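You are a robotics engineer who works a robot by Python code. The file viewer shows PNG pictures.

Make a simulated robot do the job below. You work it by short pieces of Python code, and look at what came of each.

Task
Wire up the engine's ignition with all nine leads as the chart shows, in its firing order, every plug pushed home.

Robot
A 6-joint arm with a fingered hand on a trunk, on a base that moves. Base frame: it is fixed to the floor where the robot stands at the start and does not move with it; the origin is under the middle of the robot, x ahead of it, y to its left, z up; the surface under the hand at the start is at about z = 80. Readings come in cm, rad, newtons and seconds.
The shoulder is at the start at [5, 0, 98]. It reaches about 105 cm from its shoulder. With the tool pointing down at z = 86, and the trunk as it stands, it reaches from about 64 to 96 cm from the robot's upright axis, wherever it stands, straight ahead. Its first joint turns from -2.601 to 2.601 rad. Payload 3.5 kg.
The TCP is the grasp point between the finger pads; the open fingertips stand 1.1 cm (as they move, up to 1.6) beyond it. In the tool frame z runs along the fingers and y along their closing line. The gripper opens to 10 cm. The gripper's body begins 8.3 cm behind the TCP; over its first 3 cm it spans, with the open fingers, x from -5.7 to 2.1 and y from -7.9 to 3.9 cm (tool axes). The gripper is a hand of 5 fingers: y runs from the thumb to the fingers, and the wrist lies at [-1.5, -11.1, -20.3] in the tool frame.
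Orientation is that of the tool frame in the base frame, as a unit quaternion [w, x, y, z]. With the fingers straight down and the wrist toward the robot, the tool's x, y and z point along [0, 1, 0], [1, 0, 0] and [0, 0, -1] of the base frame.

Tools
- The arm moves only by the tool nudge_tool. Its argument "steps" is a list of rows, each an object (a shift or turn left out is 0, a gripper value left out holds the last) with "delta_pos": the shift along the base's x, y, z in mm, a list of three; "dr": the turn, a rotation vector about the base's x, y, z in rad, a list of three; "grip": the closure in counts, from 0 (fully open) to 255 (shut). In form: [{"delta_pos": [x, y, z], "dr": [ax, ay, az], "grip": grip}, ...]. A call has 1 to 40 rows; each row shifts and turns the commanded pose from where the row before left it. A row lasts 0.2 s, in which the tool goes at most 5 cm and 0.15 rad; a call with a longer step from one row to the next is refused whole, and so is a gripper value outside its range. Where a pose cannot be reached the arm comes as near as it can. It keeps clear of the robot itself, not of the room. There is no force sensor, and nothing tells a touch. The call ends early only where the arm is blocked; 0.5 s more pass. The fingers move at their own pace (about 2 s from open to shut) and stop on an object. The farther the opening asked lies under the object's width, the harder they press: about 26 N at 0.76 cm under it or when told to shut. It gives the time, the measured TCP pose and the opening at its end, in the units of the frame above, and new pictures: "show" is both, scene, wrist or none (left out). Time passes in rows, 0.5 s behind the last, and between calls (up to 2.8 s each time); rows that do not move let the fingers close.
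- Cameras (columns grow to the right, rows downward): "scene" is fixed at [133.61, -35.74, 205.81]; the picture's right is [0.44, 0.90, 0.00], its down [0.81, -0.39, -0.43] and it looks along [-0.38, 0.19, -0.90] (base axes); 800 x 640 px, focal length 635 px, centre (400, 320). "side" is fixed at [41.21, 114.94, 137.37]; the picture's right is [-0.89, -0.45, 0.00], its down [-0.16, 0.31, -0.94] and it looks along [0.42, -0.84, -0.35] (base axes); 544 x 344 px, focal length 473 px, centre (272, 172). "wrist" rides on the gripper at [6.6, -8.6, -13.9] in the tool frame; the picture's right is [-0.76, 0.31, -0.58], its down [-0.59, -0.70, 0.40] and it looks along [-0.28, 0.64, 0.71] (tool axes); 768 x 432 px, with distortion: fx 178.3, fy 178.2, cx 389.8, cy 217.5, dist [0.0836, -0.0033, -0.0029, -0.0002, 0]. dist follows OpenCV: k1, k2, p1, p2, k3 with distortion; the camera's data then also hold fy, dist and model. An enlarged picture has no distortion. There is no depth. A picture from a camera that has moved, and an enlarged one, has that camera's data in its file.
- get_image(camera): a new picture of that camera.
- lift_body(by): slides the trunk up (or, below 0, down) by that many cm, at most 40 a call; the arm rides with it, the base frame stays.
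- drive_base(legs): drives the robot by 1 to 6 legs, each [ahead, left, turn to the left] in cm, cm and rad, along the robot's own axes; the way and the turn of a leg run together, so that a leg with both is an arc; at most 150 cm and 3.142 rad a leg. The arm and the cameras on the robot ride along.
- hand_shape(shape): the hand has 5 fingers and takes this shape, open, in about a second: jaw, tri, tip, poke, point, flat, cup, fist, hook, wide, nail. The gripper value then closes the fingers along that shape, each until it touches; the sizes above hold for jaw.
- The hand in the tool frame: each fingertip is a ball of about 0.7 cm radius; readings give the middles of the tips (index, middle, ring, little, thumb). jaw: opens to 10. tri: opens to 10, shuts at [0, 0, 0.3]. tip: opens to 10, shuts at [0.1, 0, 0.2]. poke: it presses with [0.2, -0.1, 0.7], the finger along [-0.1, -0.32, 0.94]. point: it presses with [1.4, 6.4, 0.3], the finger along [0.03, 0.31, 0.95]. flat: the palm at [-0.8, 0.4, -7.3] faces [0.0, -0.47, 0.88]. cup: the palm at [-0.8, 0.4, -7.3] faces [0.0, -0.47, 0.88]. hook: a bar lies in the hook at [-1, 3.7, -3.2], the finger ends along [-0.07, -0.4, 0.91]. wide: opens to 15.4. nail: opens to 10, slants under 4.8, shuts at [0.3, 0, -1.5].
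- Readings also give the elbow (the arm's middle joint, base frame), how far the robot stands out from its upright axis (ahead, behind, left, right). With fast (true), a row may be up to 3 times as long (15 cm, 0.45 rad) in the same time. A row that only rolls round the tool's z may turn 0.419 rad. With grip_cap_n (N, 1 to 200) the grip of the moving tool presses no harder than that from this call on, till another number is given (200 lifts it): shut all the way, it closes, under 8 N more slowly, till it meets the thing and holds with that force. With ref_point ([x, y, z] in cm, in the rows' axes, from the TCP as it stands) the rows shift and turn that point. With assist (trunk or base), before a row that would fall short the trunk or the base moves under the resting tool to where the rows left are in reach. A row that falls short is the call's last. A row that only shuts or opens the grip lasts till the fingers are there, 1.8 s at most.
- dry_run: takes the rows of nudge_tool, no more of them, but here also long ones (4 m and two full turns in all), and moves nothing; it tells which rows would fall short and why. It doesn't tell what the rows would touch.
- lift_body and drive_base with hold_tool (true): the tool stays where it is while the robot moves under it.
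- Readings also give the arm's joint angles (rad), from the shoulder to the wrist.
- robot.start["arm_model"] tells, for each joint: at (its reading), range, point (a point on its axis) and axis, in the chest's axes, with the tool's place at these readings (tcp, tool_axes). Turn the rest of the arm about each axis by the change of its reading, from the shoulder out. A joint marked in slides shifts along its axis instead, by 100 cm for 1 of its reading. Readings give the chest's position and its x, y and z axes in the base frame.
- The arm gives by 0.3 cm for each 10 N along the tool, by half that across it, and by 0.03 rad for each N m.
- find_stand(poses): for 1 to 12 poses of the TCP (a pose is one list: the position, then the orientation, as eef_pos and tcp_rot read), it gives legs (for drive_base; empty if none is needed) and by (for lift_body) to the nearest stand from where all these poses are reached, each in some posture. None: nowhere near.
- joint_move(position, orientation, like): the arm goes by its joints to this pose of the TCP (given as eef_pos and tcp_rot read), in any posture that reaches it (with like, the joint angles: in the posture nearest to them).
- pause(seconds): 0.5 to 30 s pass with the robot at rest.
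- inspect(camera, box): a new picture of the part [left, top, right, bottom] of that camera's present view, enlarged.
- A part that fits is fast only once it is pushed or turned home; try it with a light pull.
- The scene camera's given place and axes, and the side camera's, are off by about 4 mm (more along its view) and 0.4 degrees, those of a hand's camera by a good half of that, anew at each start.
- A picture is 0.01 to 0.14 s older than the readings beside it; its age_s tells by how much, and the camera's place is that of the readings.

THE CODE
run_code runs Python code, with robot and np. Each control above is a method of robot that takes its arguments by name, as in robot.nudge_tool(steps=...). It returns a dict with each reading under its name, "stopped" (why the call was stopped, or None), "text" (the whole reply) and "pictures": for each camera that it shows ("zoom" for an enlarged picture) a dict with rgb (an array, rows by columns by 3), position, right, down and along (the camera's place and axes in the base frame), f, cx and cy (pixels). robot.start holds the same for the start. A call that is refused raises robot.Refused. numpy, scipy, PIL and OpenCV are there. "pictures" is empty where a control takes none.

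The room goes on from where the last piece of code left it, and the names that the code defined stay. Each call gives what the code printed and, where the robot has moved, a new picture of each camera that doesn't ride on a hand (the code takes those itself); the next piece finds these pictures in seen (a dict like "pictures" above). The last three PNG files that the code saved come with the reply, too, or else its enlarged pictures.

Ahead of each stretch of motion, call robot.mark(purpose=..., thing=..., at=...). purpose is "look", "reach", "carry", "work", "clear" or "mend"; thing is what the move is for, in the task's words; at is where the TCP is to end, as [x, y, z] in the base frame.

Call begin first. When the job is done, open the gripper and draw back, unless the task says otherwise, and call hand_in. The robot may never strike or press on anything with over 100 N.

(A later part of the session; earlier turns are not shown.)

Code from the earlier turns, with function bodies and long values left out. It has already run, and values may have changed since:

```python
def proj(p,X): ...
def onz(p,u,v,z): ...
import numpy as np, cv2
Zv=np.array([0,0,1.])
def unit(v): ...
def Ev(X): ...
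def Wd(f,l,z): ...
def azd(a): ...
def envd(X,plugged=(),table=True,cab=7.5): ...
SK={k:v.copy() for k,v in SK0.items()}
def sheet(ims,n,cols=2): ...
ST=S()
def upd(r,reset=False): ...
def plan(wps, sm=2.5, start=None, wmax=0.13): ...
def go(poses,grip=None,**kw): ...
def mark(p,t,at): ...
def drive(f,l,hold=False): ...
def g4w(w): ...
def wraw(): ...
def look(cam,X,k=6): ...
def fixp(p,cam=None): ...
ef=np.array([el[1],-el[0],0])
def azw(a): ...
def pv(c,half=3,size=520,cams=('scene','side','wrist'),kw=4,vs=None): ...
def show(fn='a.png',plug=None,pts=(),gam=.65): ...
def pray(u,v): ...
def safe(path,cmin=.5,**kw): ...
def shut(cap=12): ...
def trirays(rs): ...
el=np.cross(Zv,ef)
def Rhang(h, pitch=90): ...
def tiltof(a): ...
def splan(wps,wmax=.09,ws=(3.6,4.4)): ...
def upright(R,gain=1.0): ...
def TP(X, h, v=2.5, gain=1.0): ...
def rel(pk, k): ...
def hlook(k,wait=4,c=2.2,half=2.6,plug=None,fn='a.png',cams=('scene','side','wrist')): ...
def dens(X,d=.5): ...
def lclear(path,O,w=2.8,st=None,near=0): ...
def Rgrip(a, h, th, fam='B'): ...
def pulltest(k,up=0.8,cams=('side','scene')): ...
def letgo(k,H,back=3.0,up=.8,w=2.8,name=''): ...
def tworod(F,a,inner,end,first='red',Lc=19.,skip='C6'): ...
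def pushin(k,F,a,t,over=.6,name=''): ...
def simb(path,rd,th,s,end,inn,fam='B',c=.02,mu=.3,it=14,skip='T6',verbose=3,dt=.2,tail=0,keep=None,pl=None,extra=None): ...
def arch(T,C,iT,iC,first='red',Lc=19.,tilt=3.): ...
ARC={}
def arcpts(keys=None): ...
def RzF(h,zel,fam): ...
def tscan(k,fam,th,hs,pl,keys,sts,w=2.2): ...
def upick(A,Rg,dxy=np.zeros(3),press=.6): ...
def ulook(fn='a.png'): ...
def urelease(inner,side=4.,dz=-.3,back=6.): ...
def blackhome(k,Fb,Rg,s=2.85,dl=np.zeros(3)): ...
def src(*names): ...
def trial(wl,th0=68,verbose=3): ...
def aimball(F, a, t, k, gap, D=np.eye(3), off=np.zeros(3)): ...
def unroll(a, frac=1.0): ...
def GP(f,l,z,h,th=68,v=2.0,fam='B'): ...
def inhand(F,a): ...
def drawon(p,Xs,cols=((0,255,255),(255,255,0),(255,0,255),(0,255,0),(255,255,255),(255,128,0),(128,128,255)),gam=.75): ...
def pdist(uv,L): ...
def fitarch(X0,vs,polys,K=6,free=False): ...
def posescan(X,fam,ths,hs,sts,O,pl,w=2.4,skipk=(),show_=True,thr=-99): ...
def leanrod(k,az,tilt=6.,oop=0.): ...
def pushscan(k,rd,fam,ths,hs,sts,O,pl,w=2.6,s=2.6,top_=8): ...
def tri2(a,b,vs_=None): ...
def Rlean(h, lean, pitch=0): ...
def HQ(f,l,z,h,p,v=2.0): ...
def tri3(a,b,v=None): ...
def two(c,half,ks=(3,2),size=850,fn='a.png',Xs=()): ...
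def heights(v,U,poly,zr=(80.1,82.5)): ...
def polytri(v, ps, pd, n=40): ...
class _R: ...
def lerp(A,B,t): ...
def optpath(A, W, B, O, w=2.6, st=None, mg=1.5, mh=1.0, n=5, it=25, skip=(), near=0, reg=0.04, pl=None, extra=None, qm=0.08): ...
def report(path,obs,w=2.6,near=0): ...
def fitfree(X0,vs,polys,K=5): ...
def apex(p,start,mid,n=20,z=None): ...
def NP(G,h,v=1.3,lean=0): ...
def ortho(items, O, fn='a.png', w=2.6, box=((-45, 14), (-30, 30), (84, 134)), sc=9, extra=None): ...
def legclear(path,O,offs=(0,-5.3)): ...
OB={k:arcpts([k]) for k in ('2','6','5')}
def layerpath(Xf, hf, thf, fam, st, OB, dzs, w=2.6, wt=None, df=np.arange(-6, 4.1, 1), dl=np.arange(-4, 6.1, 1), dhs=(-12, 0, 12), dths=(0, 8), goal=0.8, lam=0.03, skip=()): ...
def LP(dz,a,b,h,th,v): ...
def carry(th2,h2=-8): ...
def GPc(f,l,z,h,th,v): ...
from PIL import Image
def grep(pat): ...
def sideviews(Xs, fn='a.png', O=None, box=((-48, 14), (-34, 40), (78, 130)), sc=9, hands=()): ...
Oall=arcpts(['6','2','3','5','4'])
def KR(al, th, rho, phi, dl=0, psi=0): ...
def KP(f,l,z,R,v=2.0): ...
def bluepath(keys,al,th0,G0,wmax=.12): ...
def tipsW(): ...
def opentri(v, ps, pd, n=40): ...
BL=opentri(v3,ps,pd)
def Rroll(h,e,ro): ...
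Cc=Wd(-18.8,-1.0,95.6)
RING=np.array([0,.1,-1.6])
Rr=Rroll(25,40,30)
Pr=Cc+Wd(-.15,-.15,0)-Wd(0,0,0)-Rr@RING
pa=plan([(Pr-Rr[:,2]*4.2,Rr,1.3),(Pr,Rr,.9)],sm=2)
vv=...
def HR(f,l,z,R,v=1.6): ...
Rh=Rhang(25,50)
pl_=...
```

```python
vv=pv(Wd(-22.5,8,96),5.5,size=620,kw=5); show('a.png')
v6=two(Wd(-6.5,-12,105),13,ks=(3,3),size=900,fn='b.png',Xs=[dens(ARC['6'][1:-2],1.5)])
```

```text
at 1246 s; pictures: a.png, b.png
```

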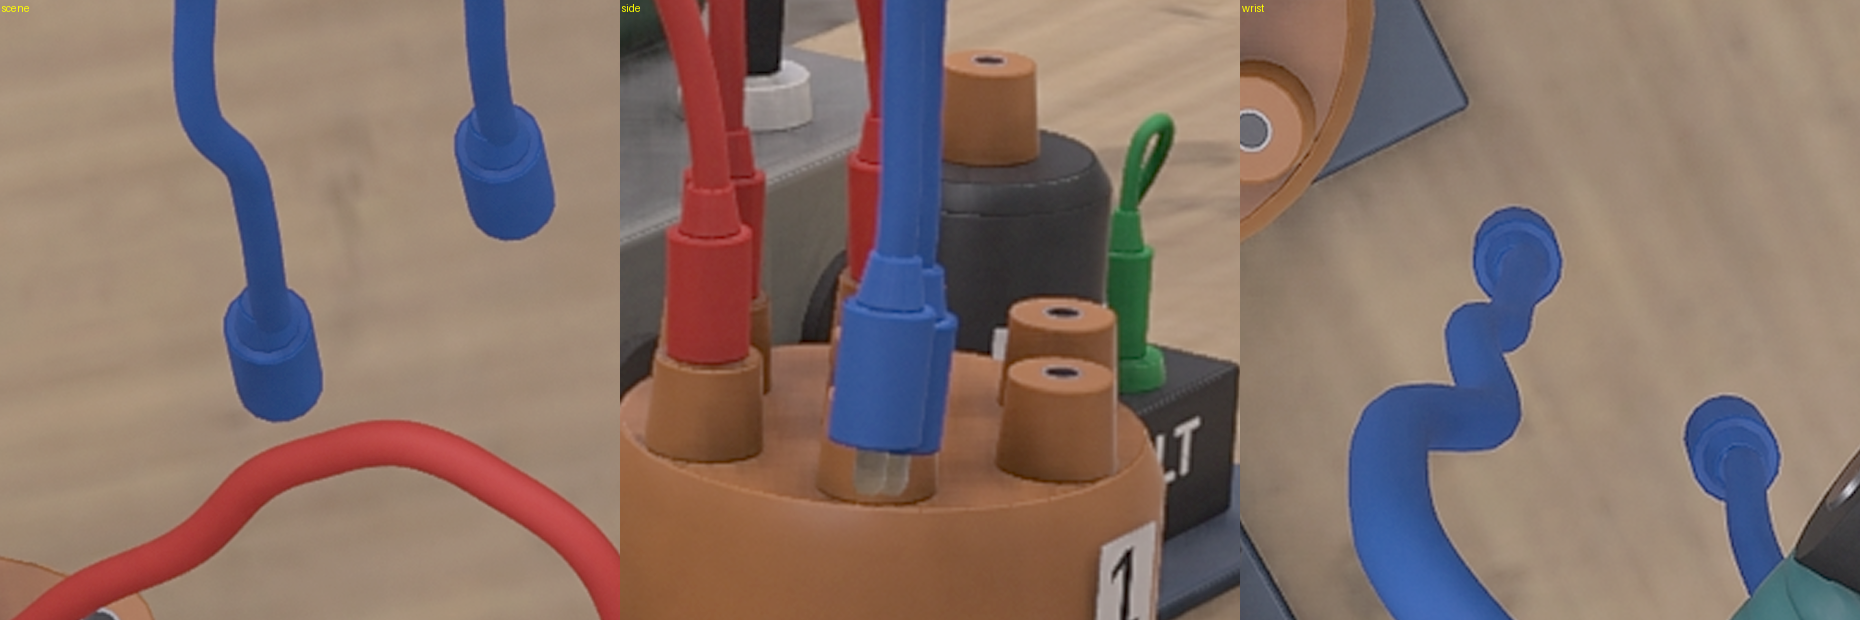

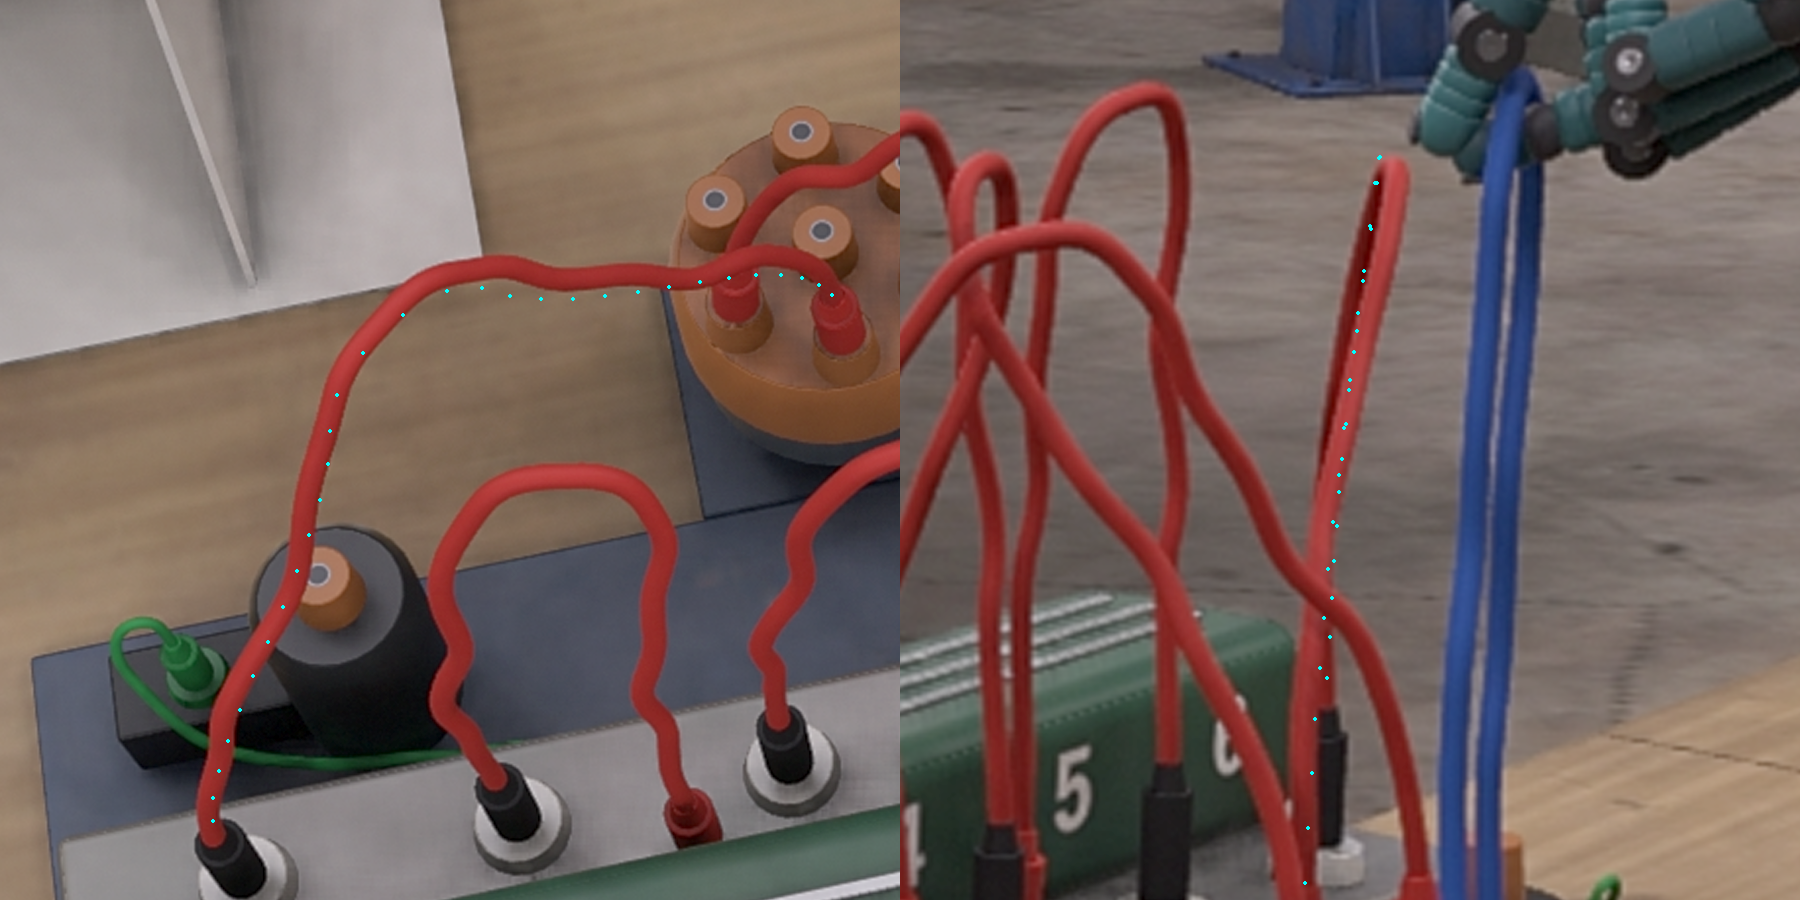

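```python
def tri_(pk): Y,e=trirays([pray(*p) for p in pk]); return Y,e
Fa,e1=tri_([(279,382),(897,442),(1515,248)]); Fb,e2=tri_([(513,202),(878,436),(1725,436)])
print(Ev(Fa).round(2),e1,Ev(Fb).round(2),e2,'sep',np.linalg.norm(Fa-Fb).round(2),round(azw(Fb-Fa)+13.7),'ring',Ev(ST.Pc+ST.Rc@RING).round(2))
offR=Fa-Zv*.95-ST.Pc; print(offR@ef,offR@el,offR[2])
```

```text
[[-22.22   7.43  93.39]] [0.31, 0.48, 0.25] [[-24.26  12.04  95.03]] [0.14, 0.23, 0.23] sep 5.3 114 ring [[-23.   8. 119.]]
-0.391006190701229 -1.1179606058182625 -25.60680864664856
at 1246 s; pictures: none, as the robot has not moved
```

```python
drive(-84.5,11,hold=True)
Pv=SK['CT']+Zv*2.6-offR
pc=splan([HR(-23.8,3,121.5,Rh,1.6),HR(-21,-8,121.6,Rh,1.8),HR(-14,-15,121.6,Rh,1.8),(Pv,Rh,1.4)])
legs_=[np.vstack([P+offR+Zv*np.arange(0,24,1.)[:,None],P+offR+azd(114)*4.5+Zv*np.arange(1.6,24,1.)[:,None]]) for P,R in pc]
print('legs to arches',min(np.linalg.norm(L[:,None]-Oall[None],axis=2).min() for L in legs_).round(1),'to things',min((round(float(d.min()),1),k) for L in legs_ for k,d in envd(L,ST.plugged,cab=3.4).items()),lclear(pc,Oall,.1))
if safe(pc,.4,w=.1,table=True):
    go(pc); hlook('CT',wait=6,c=2.6,half=3.2)
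```

```text
t 1247.6 P [ 79.41 -12.08 118.1 ] E [-22.025   8.442 118.1  ] err [0. 0. 0.] rerr [0. 0. 0.] w 0.12 stopped None
   q [ 0.316  1.927  0.     0.052  0.119 -1.733  2.62 ] stand [-84.607  10.934 121.09 ] -0.035 idx [0.26 0.52 0.12] thb [ 0.04 -0.4   0.3 ]
legs to arches 3.9 to things (2.4, 'sT1') (7.0, 'idx', 23, [-6.5, -12.7, 113.4])
rows 28 clear (13.71, 'chart', 'mid', 14) qmargin (np.float64(0.227), 9, array([ 0.49,  1.95,  0.  ,  0.08,  0.15, -1.78,  2.46])) jump 0.03 qend [ 0.66  1.86  0.    0.26  0.18 -1.72  2.29]
   self 5.98
t 1254.4 P [ 87.07 -40.01 120.41] E [ -8.041 -16.92  120.41 ] err [ 0.041 -0.084 -0.301] rerr [0.    0.001 0.   ] w 0.12 stopped None
   q [ 0.654  1.861  0.     0.258  0.176 -1.716  2.288] stand [-84.626  10.888 120.97 ] -0.035 idx [0.26 0.52 0.12] thb [ 0.04 -0.4   0.3 ]
at 1261 s; pictures: scene, side, a.png
```

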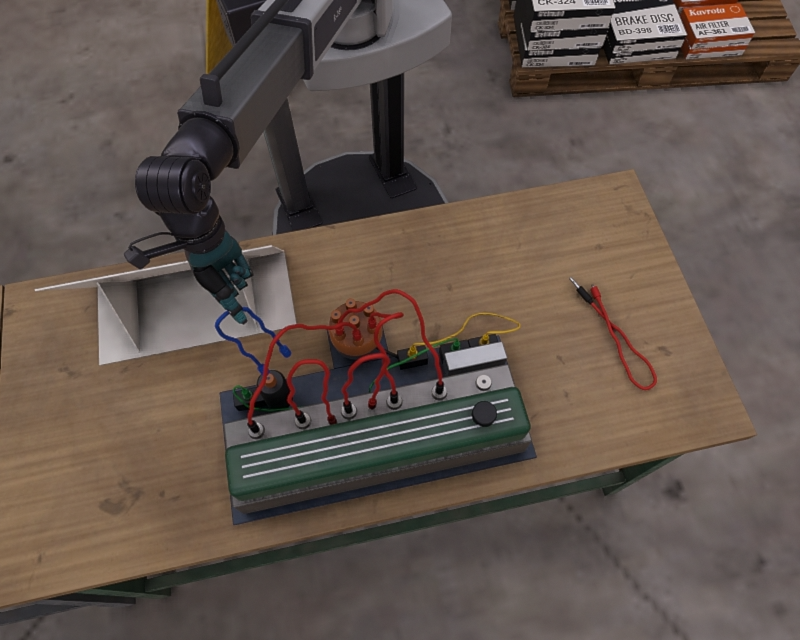

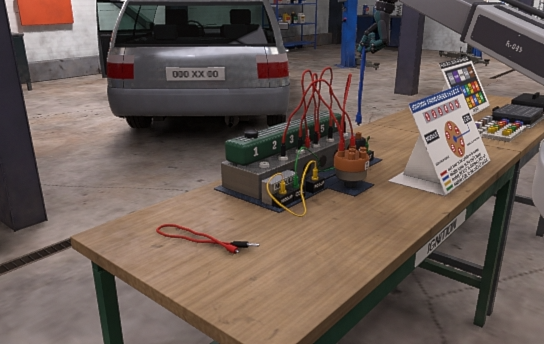

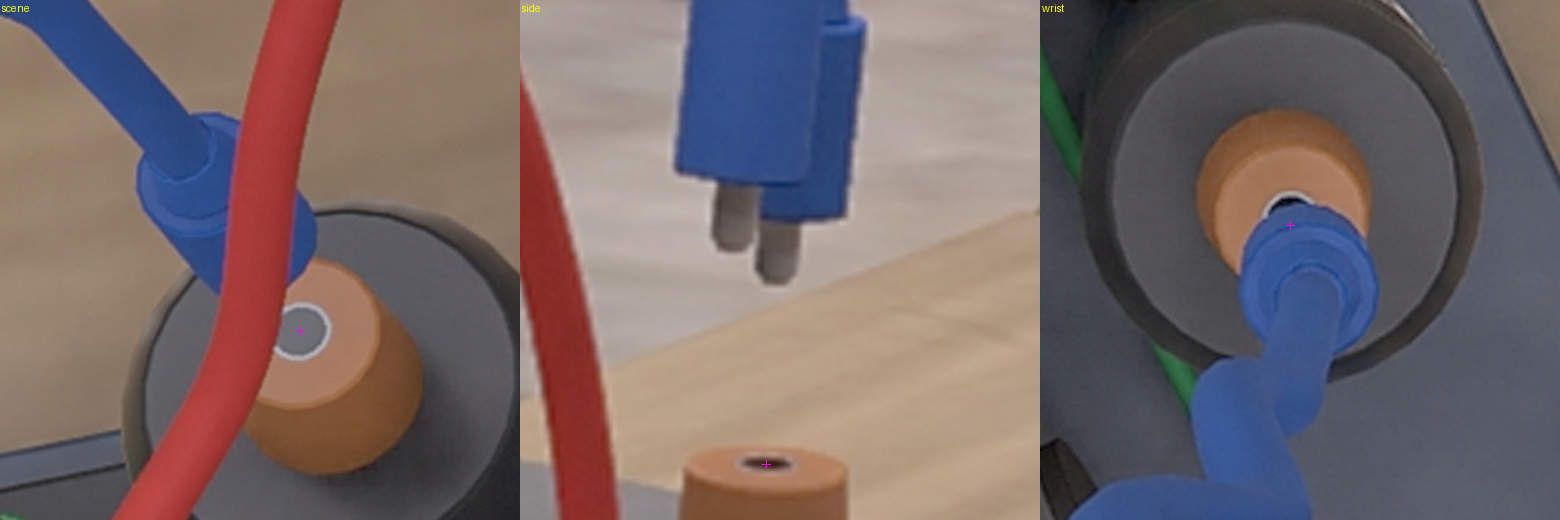

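```python
hlook('CT',wait=0,c=3.2,half=3.2,fn='b.png'); print(robot.get_image(camera='side')['text'][:200])
```

```text
taken
at 1261 s; pictures: b.png
```

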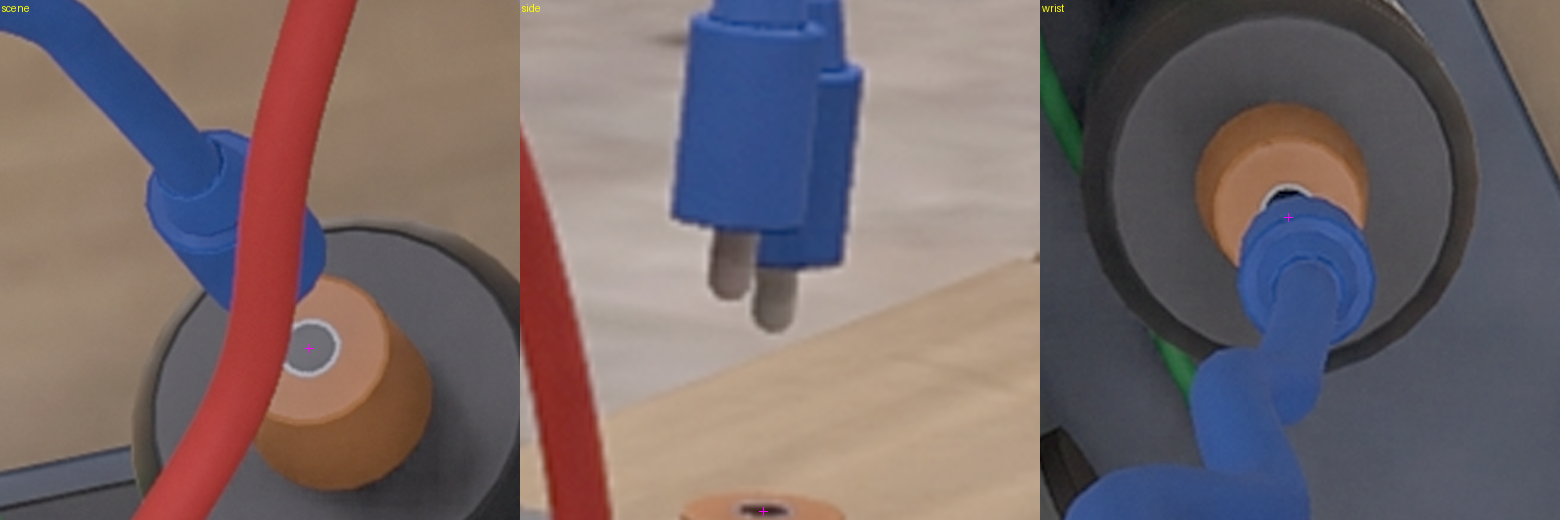

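```python
Yf=rel([((263,253),(309,348)),((780,262),(763,511)),((1302,258),(1288,203))],'CT')
Yr=rel([((209,190),(309,348)),((797,72),(763,511)),((1307,282),(1288,203))],'CT')
ab=unit(Yf-Yr); B=Yf+ab*.7; d=B-SK['CT']; print('tilt',tiltof(ab),'ball',np.round([d@ef,d@el,d[2]],2),np.linalg.norm(Yf-Yr))
print(proj(ST.pv[1],B)[0]+[520,0])
show('b.png',(Yf,ab,'blue'))
```

```text
rel f,l,z [-0.03  0.1   3.23] resid [0.06, 0.05, 0.09]
rel f,l,z [-0.01 -0.07  5.58] resid [0.07, 0.04, 0.08]
tilt [-0.3  4.1] ball [-0.03  0.15  2.53] 2.3648087867371954
[772.334 315.874]
at 1261 s; pictures: b.png
```

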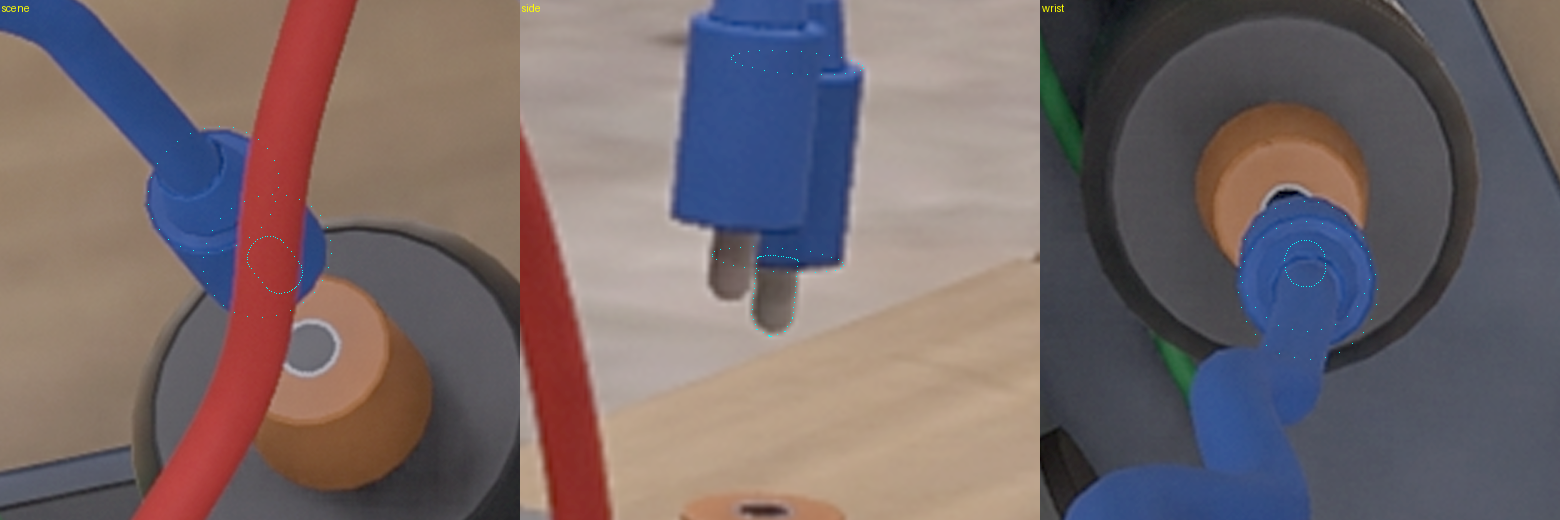

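```python
P1=ST.Pc+ef*.05-el*.13-Zv*1.6; P2=P1-Zv*1.45
go(splan([(P1,None,.7),(P2,None,.4)],ws=(3.6,)))
hlook('CT',wait=1,c=1.8,half=3.0,fn='a.png')
vv=two(ST.P-Zv*2,6,ks=(5,4),size=700,fn='b.png')
```

```text
t 1263.1 P [ 87.16 -40.15 117.49] E [ -7.921 -17.035 117.49 ] err [ 0.112 -0.086 -0.171] rerr [-0.001  0.001  0.003] w 0.12 stopped None
   q [ 0.656  1.82   0.     0.25   0.175 -1.676  2.281] stand [-84.629  10.897 120.97 ] -0.035 idx [0.26 0.52 0.12] thb [ 0.04 -0.4   0.3 ]
at 1266 s; pictures: scene, side, a.png, b.png
```

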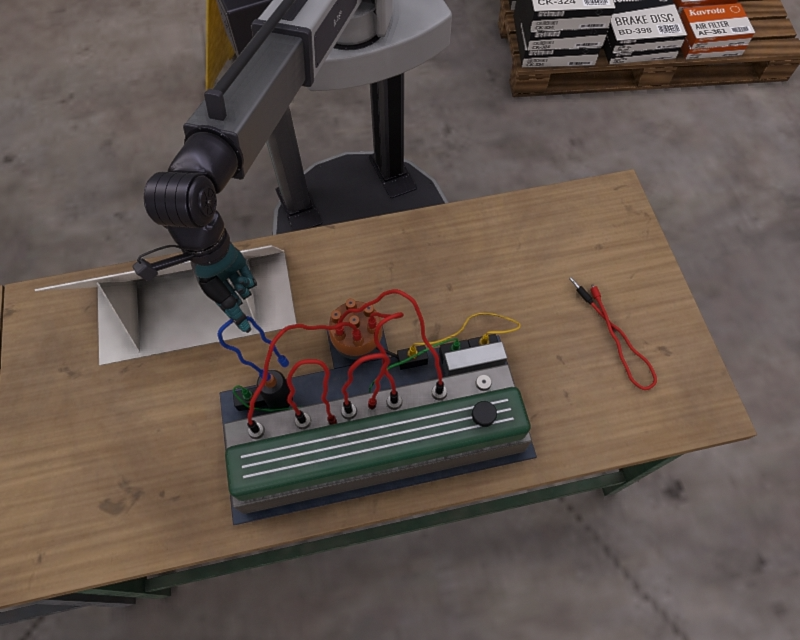

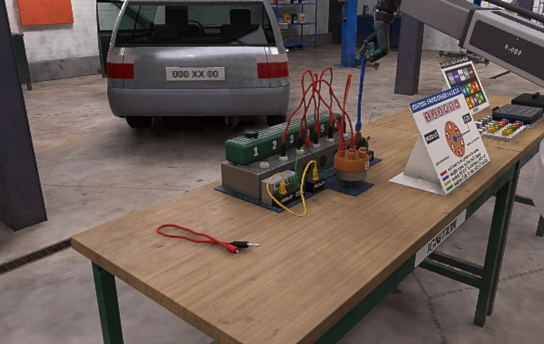

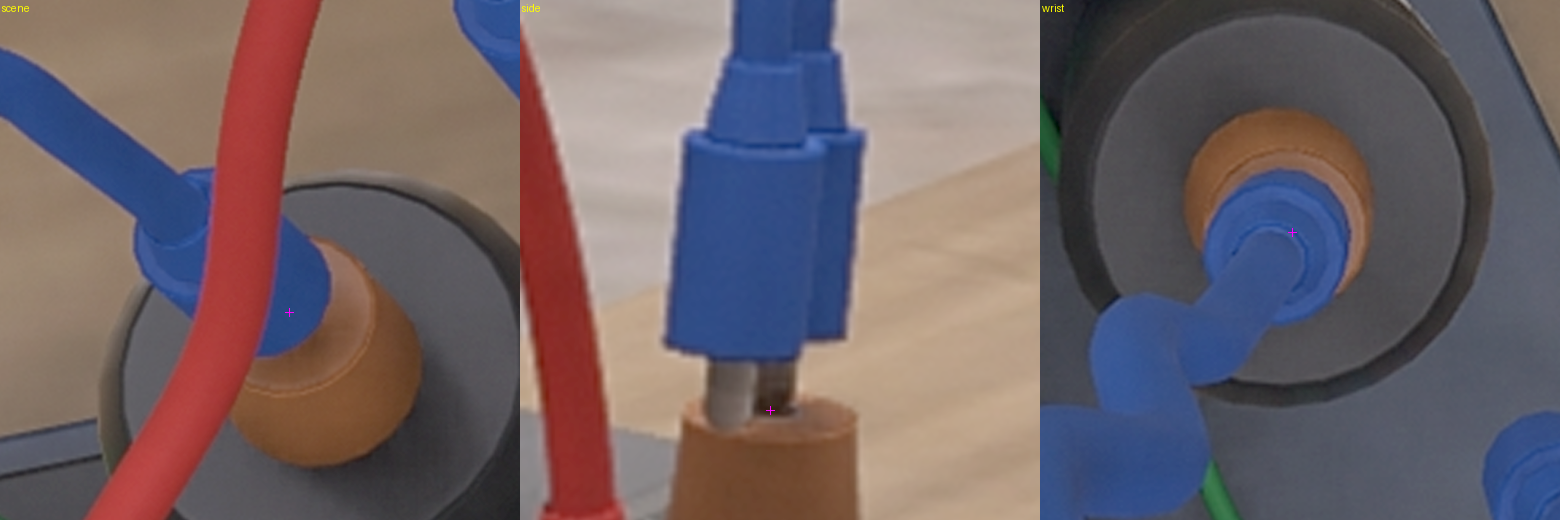

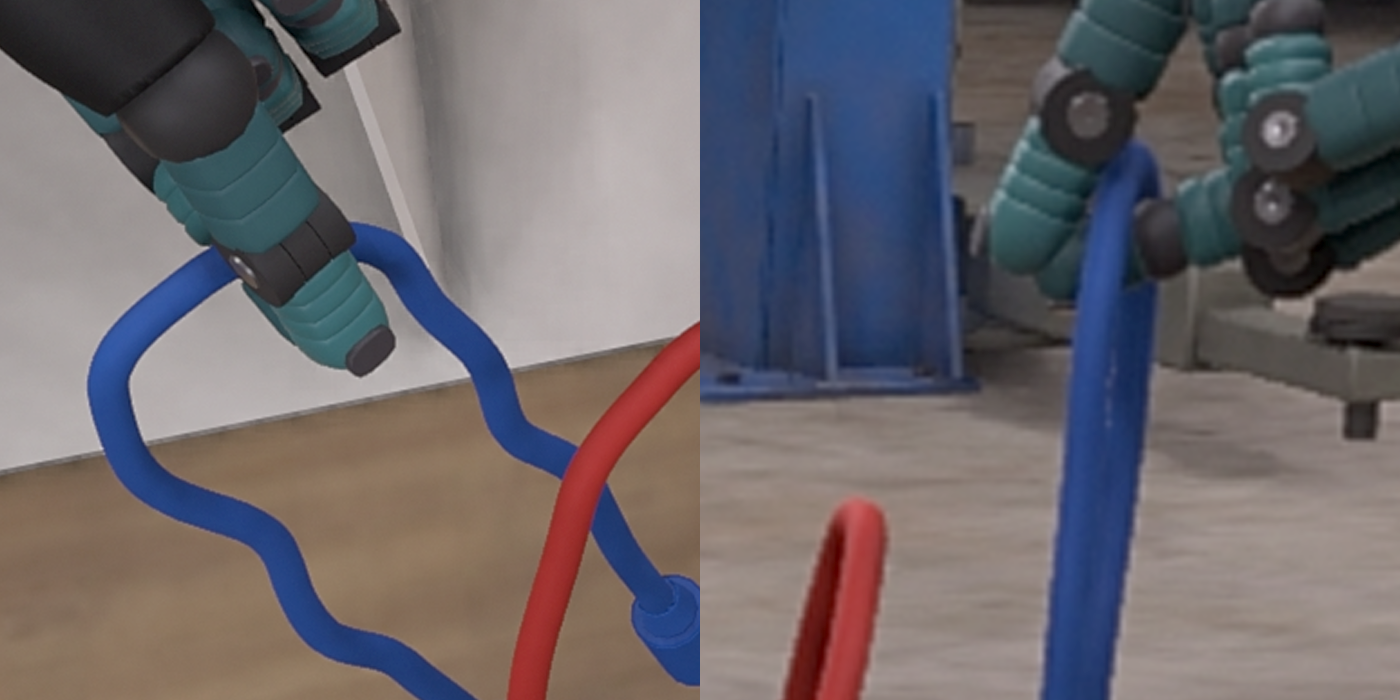

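```python
pv(SK['CT']+Zv*.9,1.7,size=620,kw=6); show('a.png',gam=.5,pts=[SK['CT']])
```

```text
at 1266 s; pictures: a.png
```

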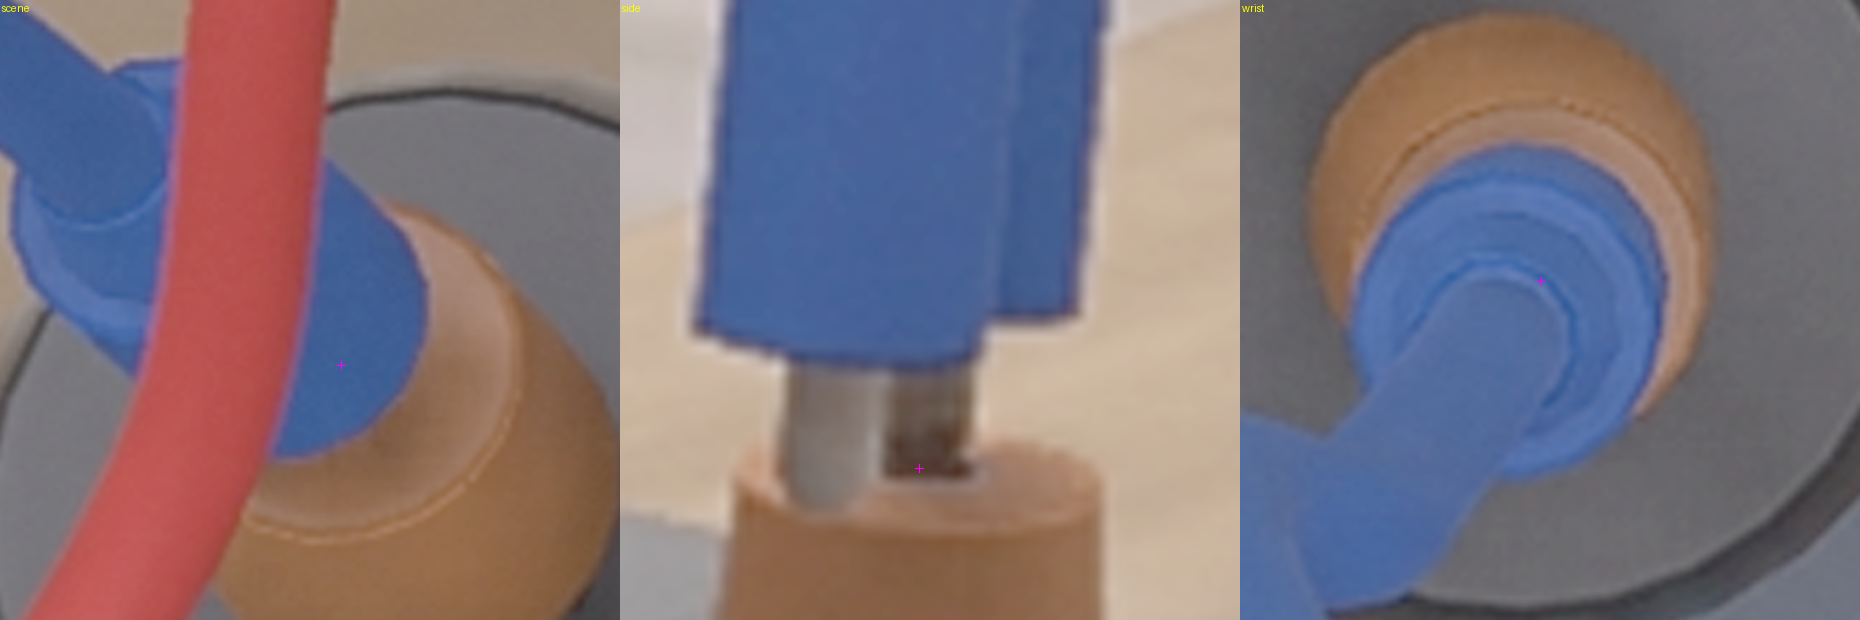

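```python
v6=two(Wd(-8,-15,106),15,ks=(3,3),size=950,fn='b.png')
wraw(); pw=fixp(look('wrist',Wd(-8,-15,106),2)); Image.fromarray(pw['rgb']).resize((1536,864)).save('c.png')
```

```text
at 1266 s; pictures: b.png, c.png
```

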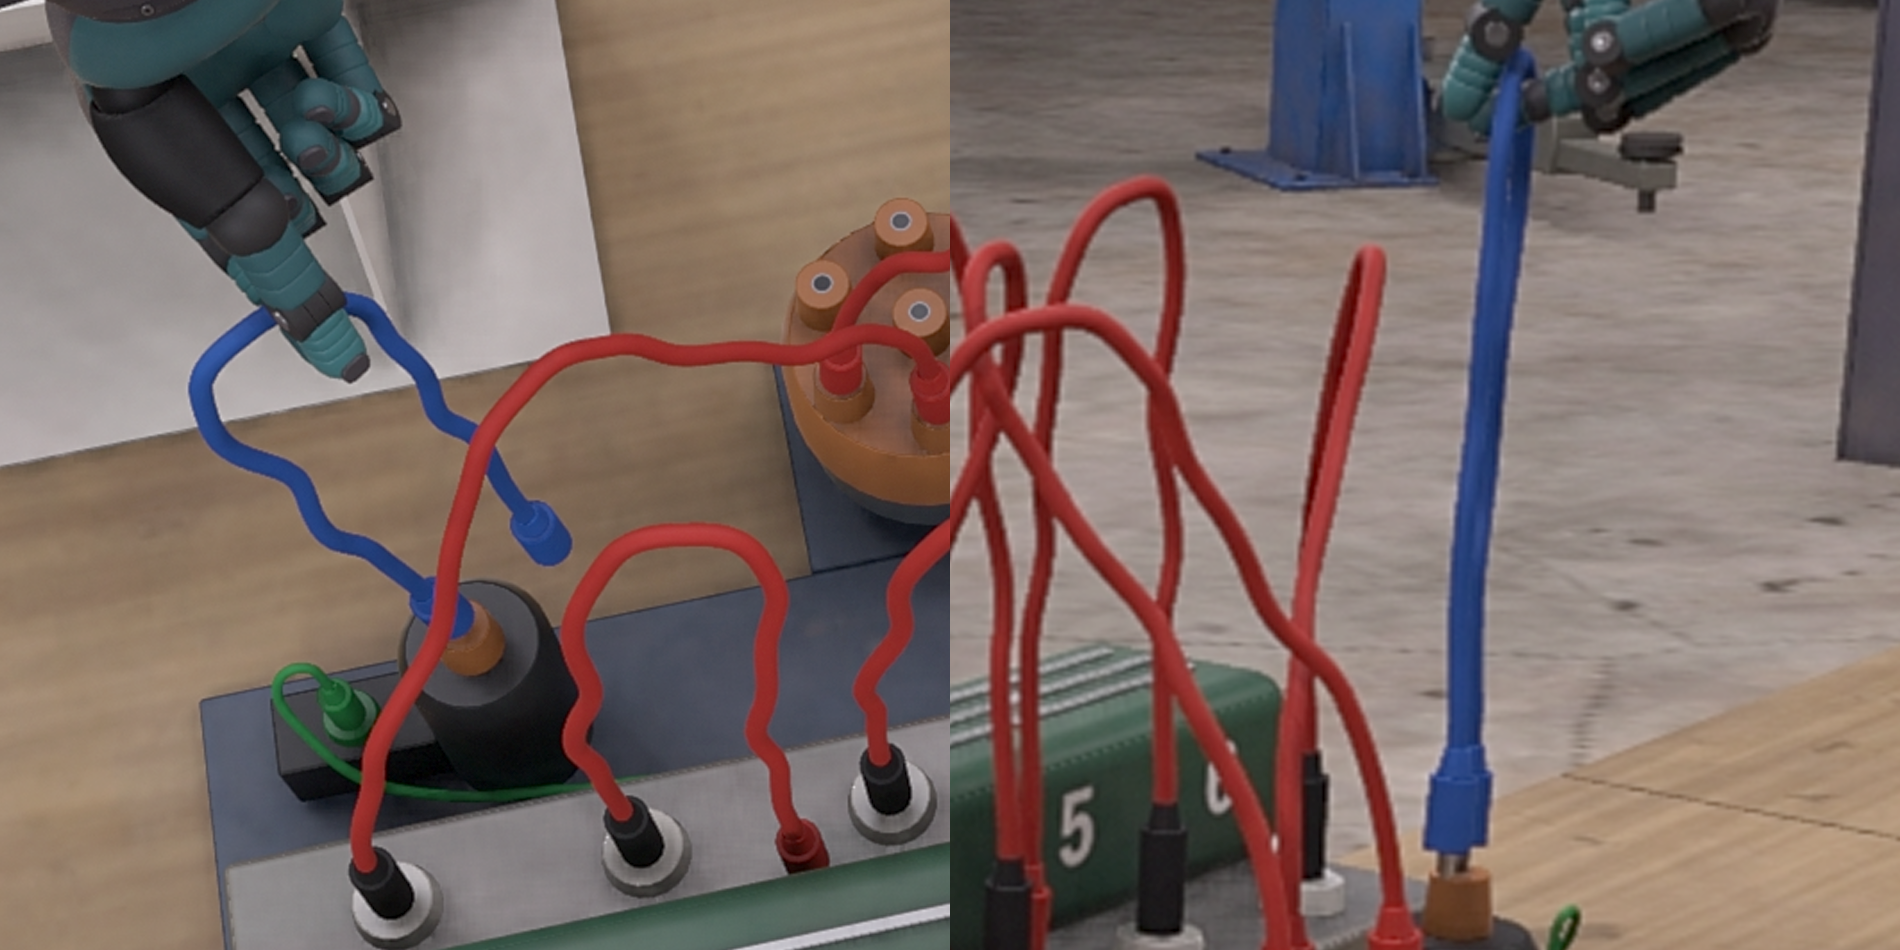

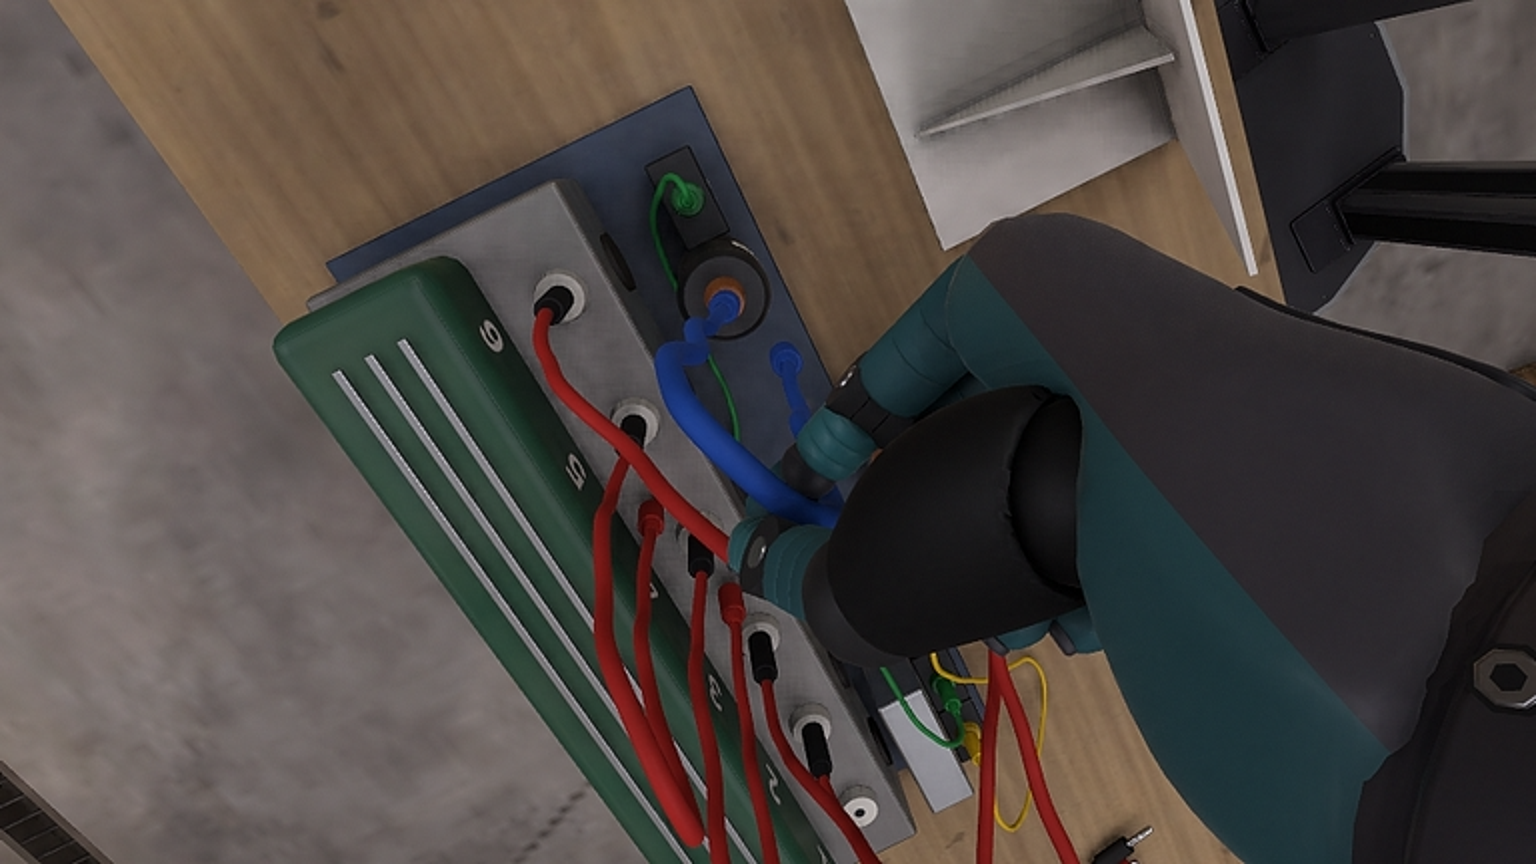

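```python
def rsl(L,m):
    L=np.array(L,float); s=np.r_[0,np.cumsum(np.linalg.norm(np.diff(L,axis=0),axis=1))]; t=np.linspace(0,s[-1],m); return np.stack([np.interp(t,s,L[:,j]) for j in (0,1)],1)
def edgeon(v,ps,pd,zr=(90,121),n=40):
    L=np.array(pd,float)-[v[0]['rgb'].shape[1],0]; out=[]
    for u,w in rsl(ps,n):
        X=np.array([onz(v[0],u,w,z) for z in np.arange(*zr,.1)]); out.append(X[pdist(proj(v[1],X),L).argmin()])
    return np.array(out)
b1=edgeon(v6,[(430,598),(418,585),(375,552),(335,538),(308,505),(290,472),(240,452),(208,420),(201,380),(222,345),(265,318),(310,303)],[(1468,860),(1468,750),(1470,600),(1487,450),(1507,280),(1520,130),(1524,40)],n=20)
b2=edgeon(v6,[(330,301),(355,303),(380,322),(400,350),(425,375),(438,415),(475,437),(500,478),(525,512),(533,522)],[(1452,860),(1460,750),(1466,600),(1478,450),(1490,280),(1503,130),(1520,40)],n=16)
a61=edgeon(v6,[(365,860),(373,750),(395,700),(432,650),(447,570),(465,500),(488,432),(520,390),(560,355)],[(1314,800),(1312,750),(1308,600),(1320,450),(1340,330),(1365,250),(1370,235)],n=16)
a62=edgeon(v6,[(580,350),(620,344),(690,354),(760,350),(810,352),(850,335),(900,338),(928,365)],[(1374,235),(1378,258),(1360,370),(1330,500),(1305,600),(1290,750),(1290,940)],n=14)
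def SN(X): d=np.atleast_2d(X)-SK['CT']; return np.stack([d@azd(121),d@azd(31),d[:,2]],1)
for n_,X in (('b1',b1),('b2',b2),('a61',a61),('a62',a62),('ring',[ST.Pc+ST.Rc@RING])): print(n_,SN(X).round(1).tolist())
```

```text
b1 [[-0.5, -0.0, 3.5], [-0.7, 0.1, 5.9], [-1.1, 0.2, 8.2], [-1.4, 0.2, 10.0], [-1.9, 0.1, 11.4], [-2.2, 0.0, 13.0], [-2.3, -0.1, 14.6], [-2.2, -0.2, 16.2], [-2.3, -0.2, 17.7], [-2.7, -0.3, 19.0], [-3.1, -0.4, 20.3], [-3.3, -0.4, 21.8], [-3.3, -0.4, 23.3], [-3.0, -0.4, 24.6], [-2.6, -0.3, 25.6], [-2.0, -0.3, 26.1], [-1.3, -0.3, 26.0], [-0.6, -0.3, 25.9], [0.1, -0.3, 25.5], [0.8, -0.3, 25.0]]
b2 [[1.2, 0.1, 25.1], [1.7, 0.2, 24.4], [2.0, 0.2, 23.3], [2.2, 0.3, 22.1], [2.3, 0.3, 20.8], [2.5, 0.4, 19.5], [2.7, 0.4, 18.1], [2.6, 0.3, 16.7], [2.5, 0.3, 15.3], [2.8, 0.4, 13.9], [3.2, 0.4, 12.5], [3.3, 0.4, 10.9], [3.4, 0.4, 9.3], [3.5, 0.4, 7.5], [3.6, 0.4, 5.7], [3.8, 0.3, 3.8]]
a61 [[-7.7, 5.1, 1.7], [-6.9, 5.3, 4.8], [-6.2, 5.5, 7.7], [-5.4, 5.4, 9.8], [-4.5, 5.4, 11.1], [-3.4, 5.4, 12.1], [-2.4, 5.3, 12.7], [-1.6, 5.2, 14.3], [-0.8, 5.1, 15.8], [-0.0, 4.9, 17.2], [0.8, 4.7, 18.3], [1.6, 4.5, 19.3], [2.5, 4.3, 20.3], [3.5, 4.2, 20.8], [4.5, 4.1, 21.1], [5.6, 4.1, 21.2]]
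a62 [[6.3, 3.9, 20.0], [7.2, 4.0, 19.2], [8.0, 4.1, 18.2], [8.7, 4.3, 17.1], [9.5, 4.5, 15.9], [10.3, 4.7, 15.1], [11.2, 4.8, 14.1], [12.0, 5.0, 13.2], [12.9, 5.2, 12.1], [13.9, 5.3, 11.4], [14.9, 5.4, 10.7], [15.9, 5.5, 9.1], [16.8, 5.4, 7.0], [17.6, 5.2, 3.8]]
ring [[0.8, -0.4, 26.1]]
at 1266 s; pictures: none, as the robot has not moved
```

```python
A6=dens(np.vstack([SK['C6']+Zv*4,a61,a62,SK['T6']+Zv*3.3])); OB['6']=A6
Oall=np.vstack([A6,arcpts(['2','3','5','4'])])
def SP(s,n,z): return SK['CT']+azd(121)*s+azd(31)*n+Zv*z
rad=np.linalg.norm(ST.Pc+ST.Rc@RING-SK['CT'])
def leanpose(s,n,p,dr=-.05):
    R=Rhang(25,p); z=np.sqrt((rad+dr)**2-s*s-n*n); return (SP(s,n,z)-R@RING,R,.55)
pl_=splan([leanpose(1.4,2,48),leanpose(2.0,4.4,45),leanpose(2.2,6.3,43)],ws=(3.,))
print(lclear(pl_,A6,.1),lclear(pl_,Oall,.1))
if safe(pl_,.4,w=.1,table=True):
    go(pl_); upd(robot.pause(seconds=1.5))
    v6=two(Wd(-6,-15,106),15,ks=(3,3),size=950,fn='b.png'); pv(SK['CT']+Zv*1.5,2.6,size=560,kw=6); show('a.png',gam=.5,pts=[SK['CT']])
```

```text
(2.0, 'mid', 14, [-7.3, -11.9, 113.6]) (2.0, 'mid', 14, [-7.3, -11.9, 113.6])
rows 16 clear (16.44, 'pC5', 'idx', 15) qmargin (np.float64(0.197), 15, array([ 0.54,  1.81,  0.  ,  0.29,  0.07, -1.73,  2.38])) jump 0.01 qend [ 0.54  1.81  0.    0.29  0.07 -1.73  2.38]
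   self 6.34
t 1269.0 P [ 93.07 -36.73 116.46] E [ -2.975 -12.327 116.46 ] err [ 0.192 -0.03  -0.146] rerr [ 0.003 -0.003  0.002] w 0.12 stopped None
   q [ 0.546  1.803  0.     0.293  0.079 -1.73   2.374] stand [-84.612  10.912 120.97 ] -0.035 idx [0.26 0.52 0.12] thb [ 0.04 -0.4   0.3 ]
at 1271 s; pictures: scene, side, b.png, a.png
```

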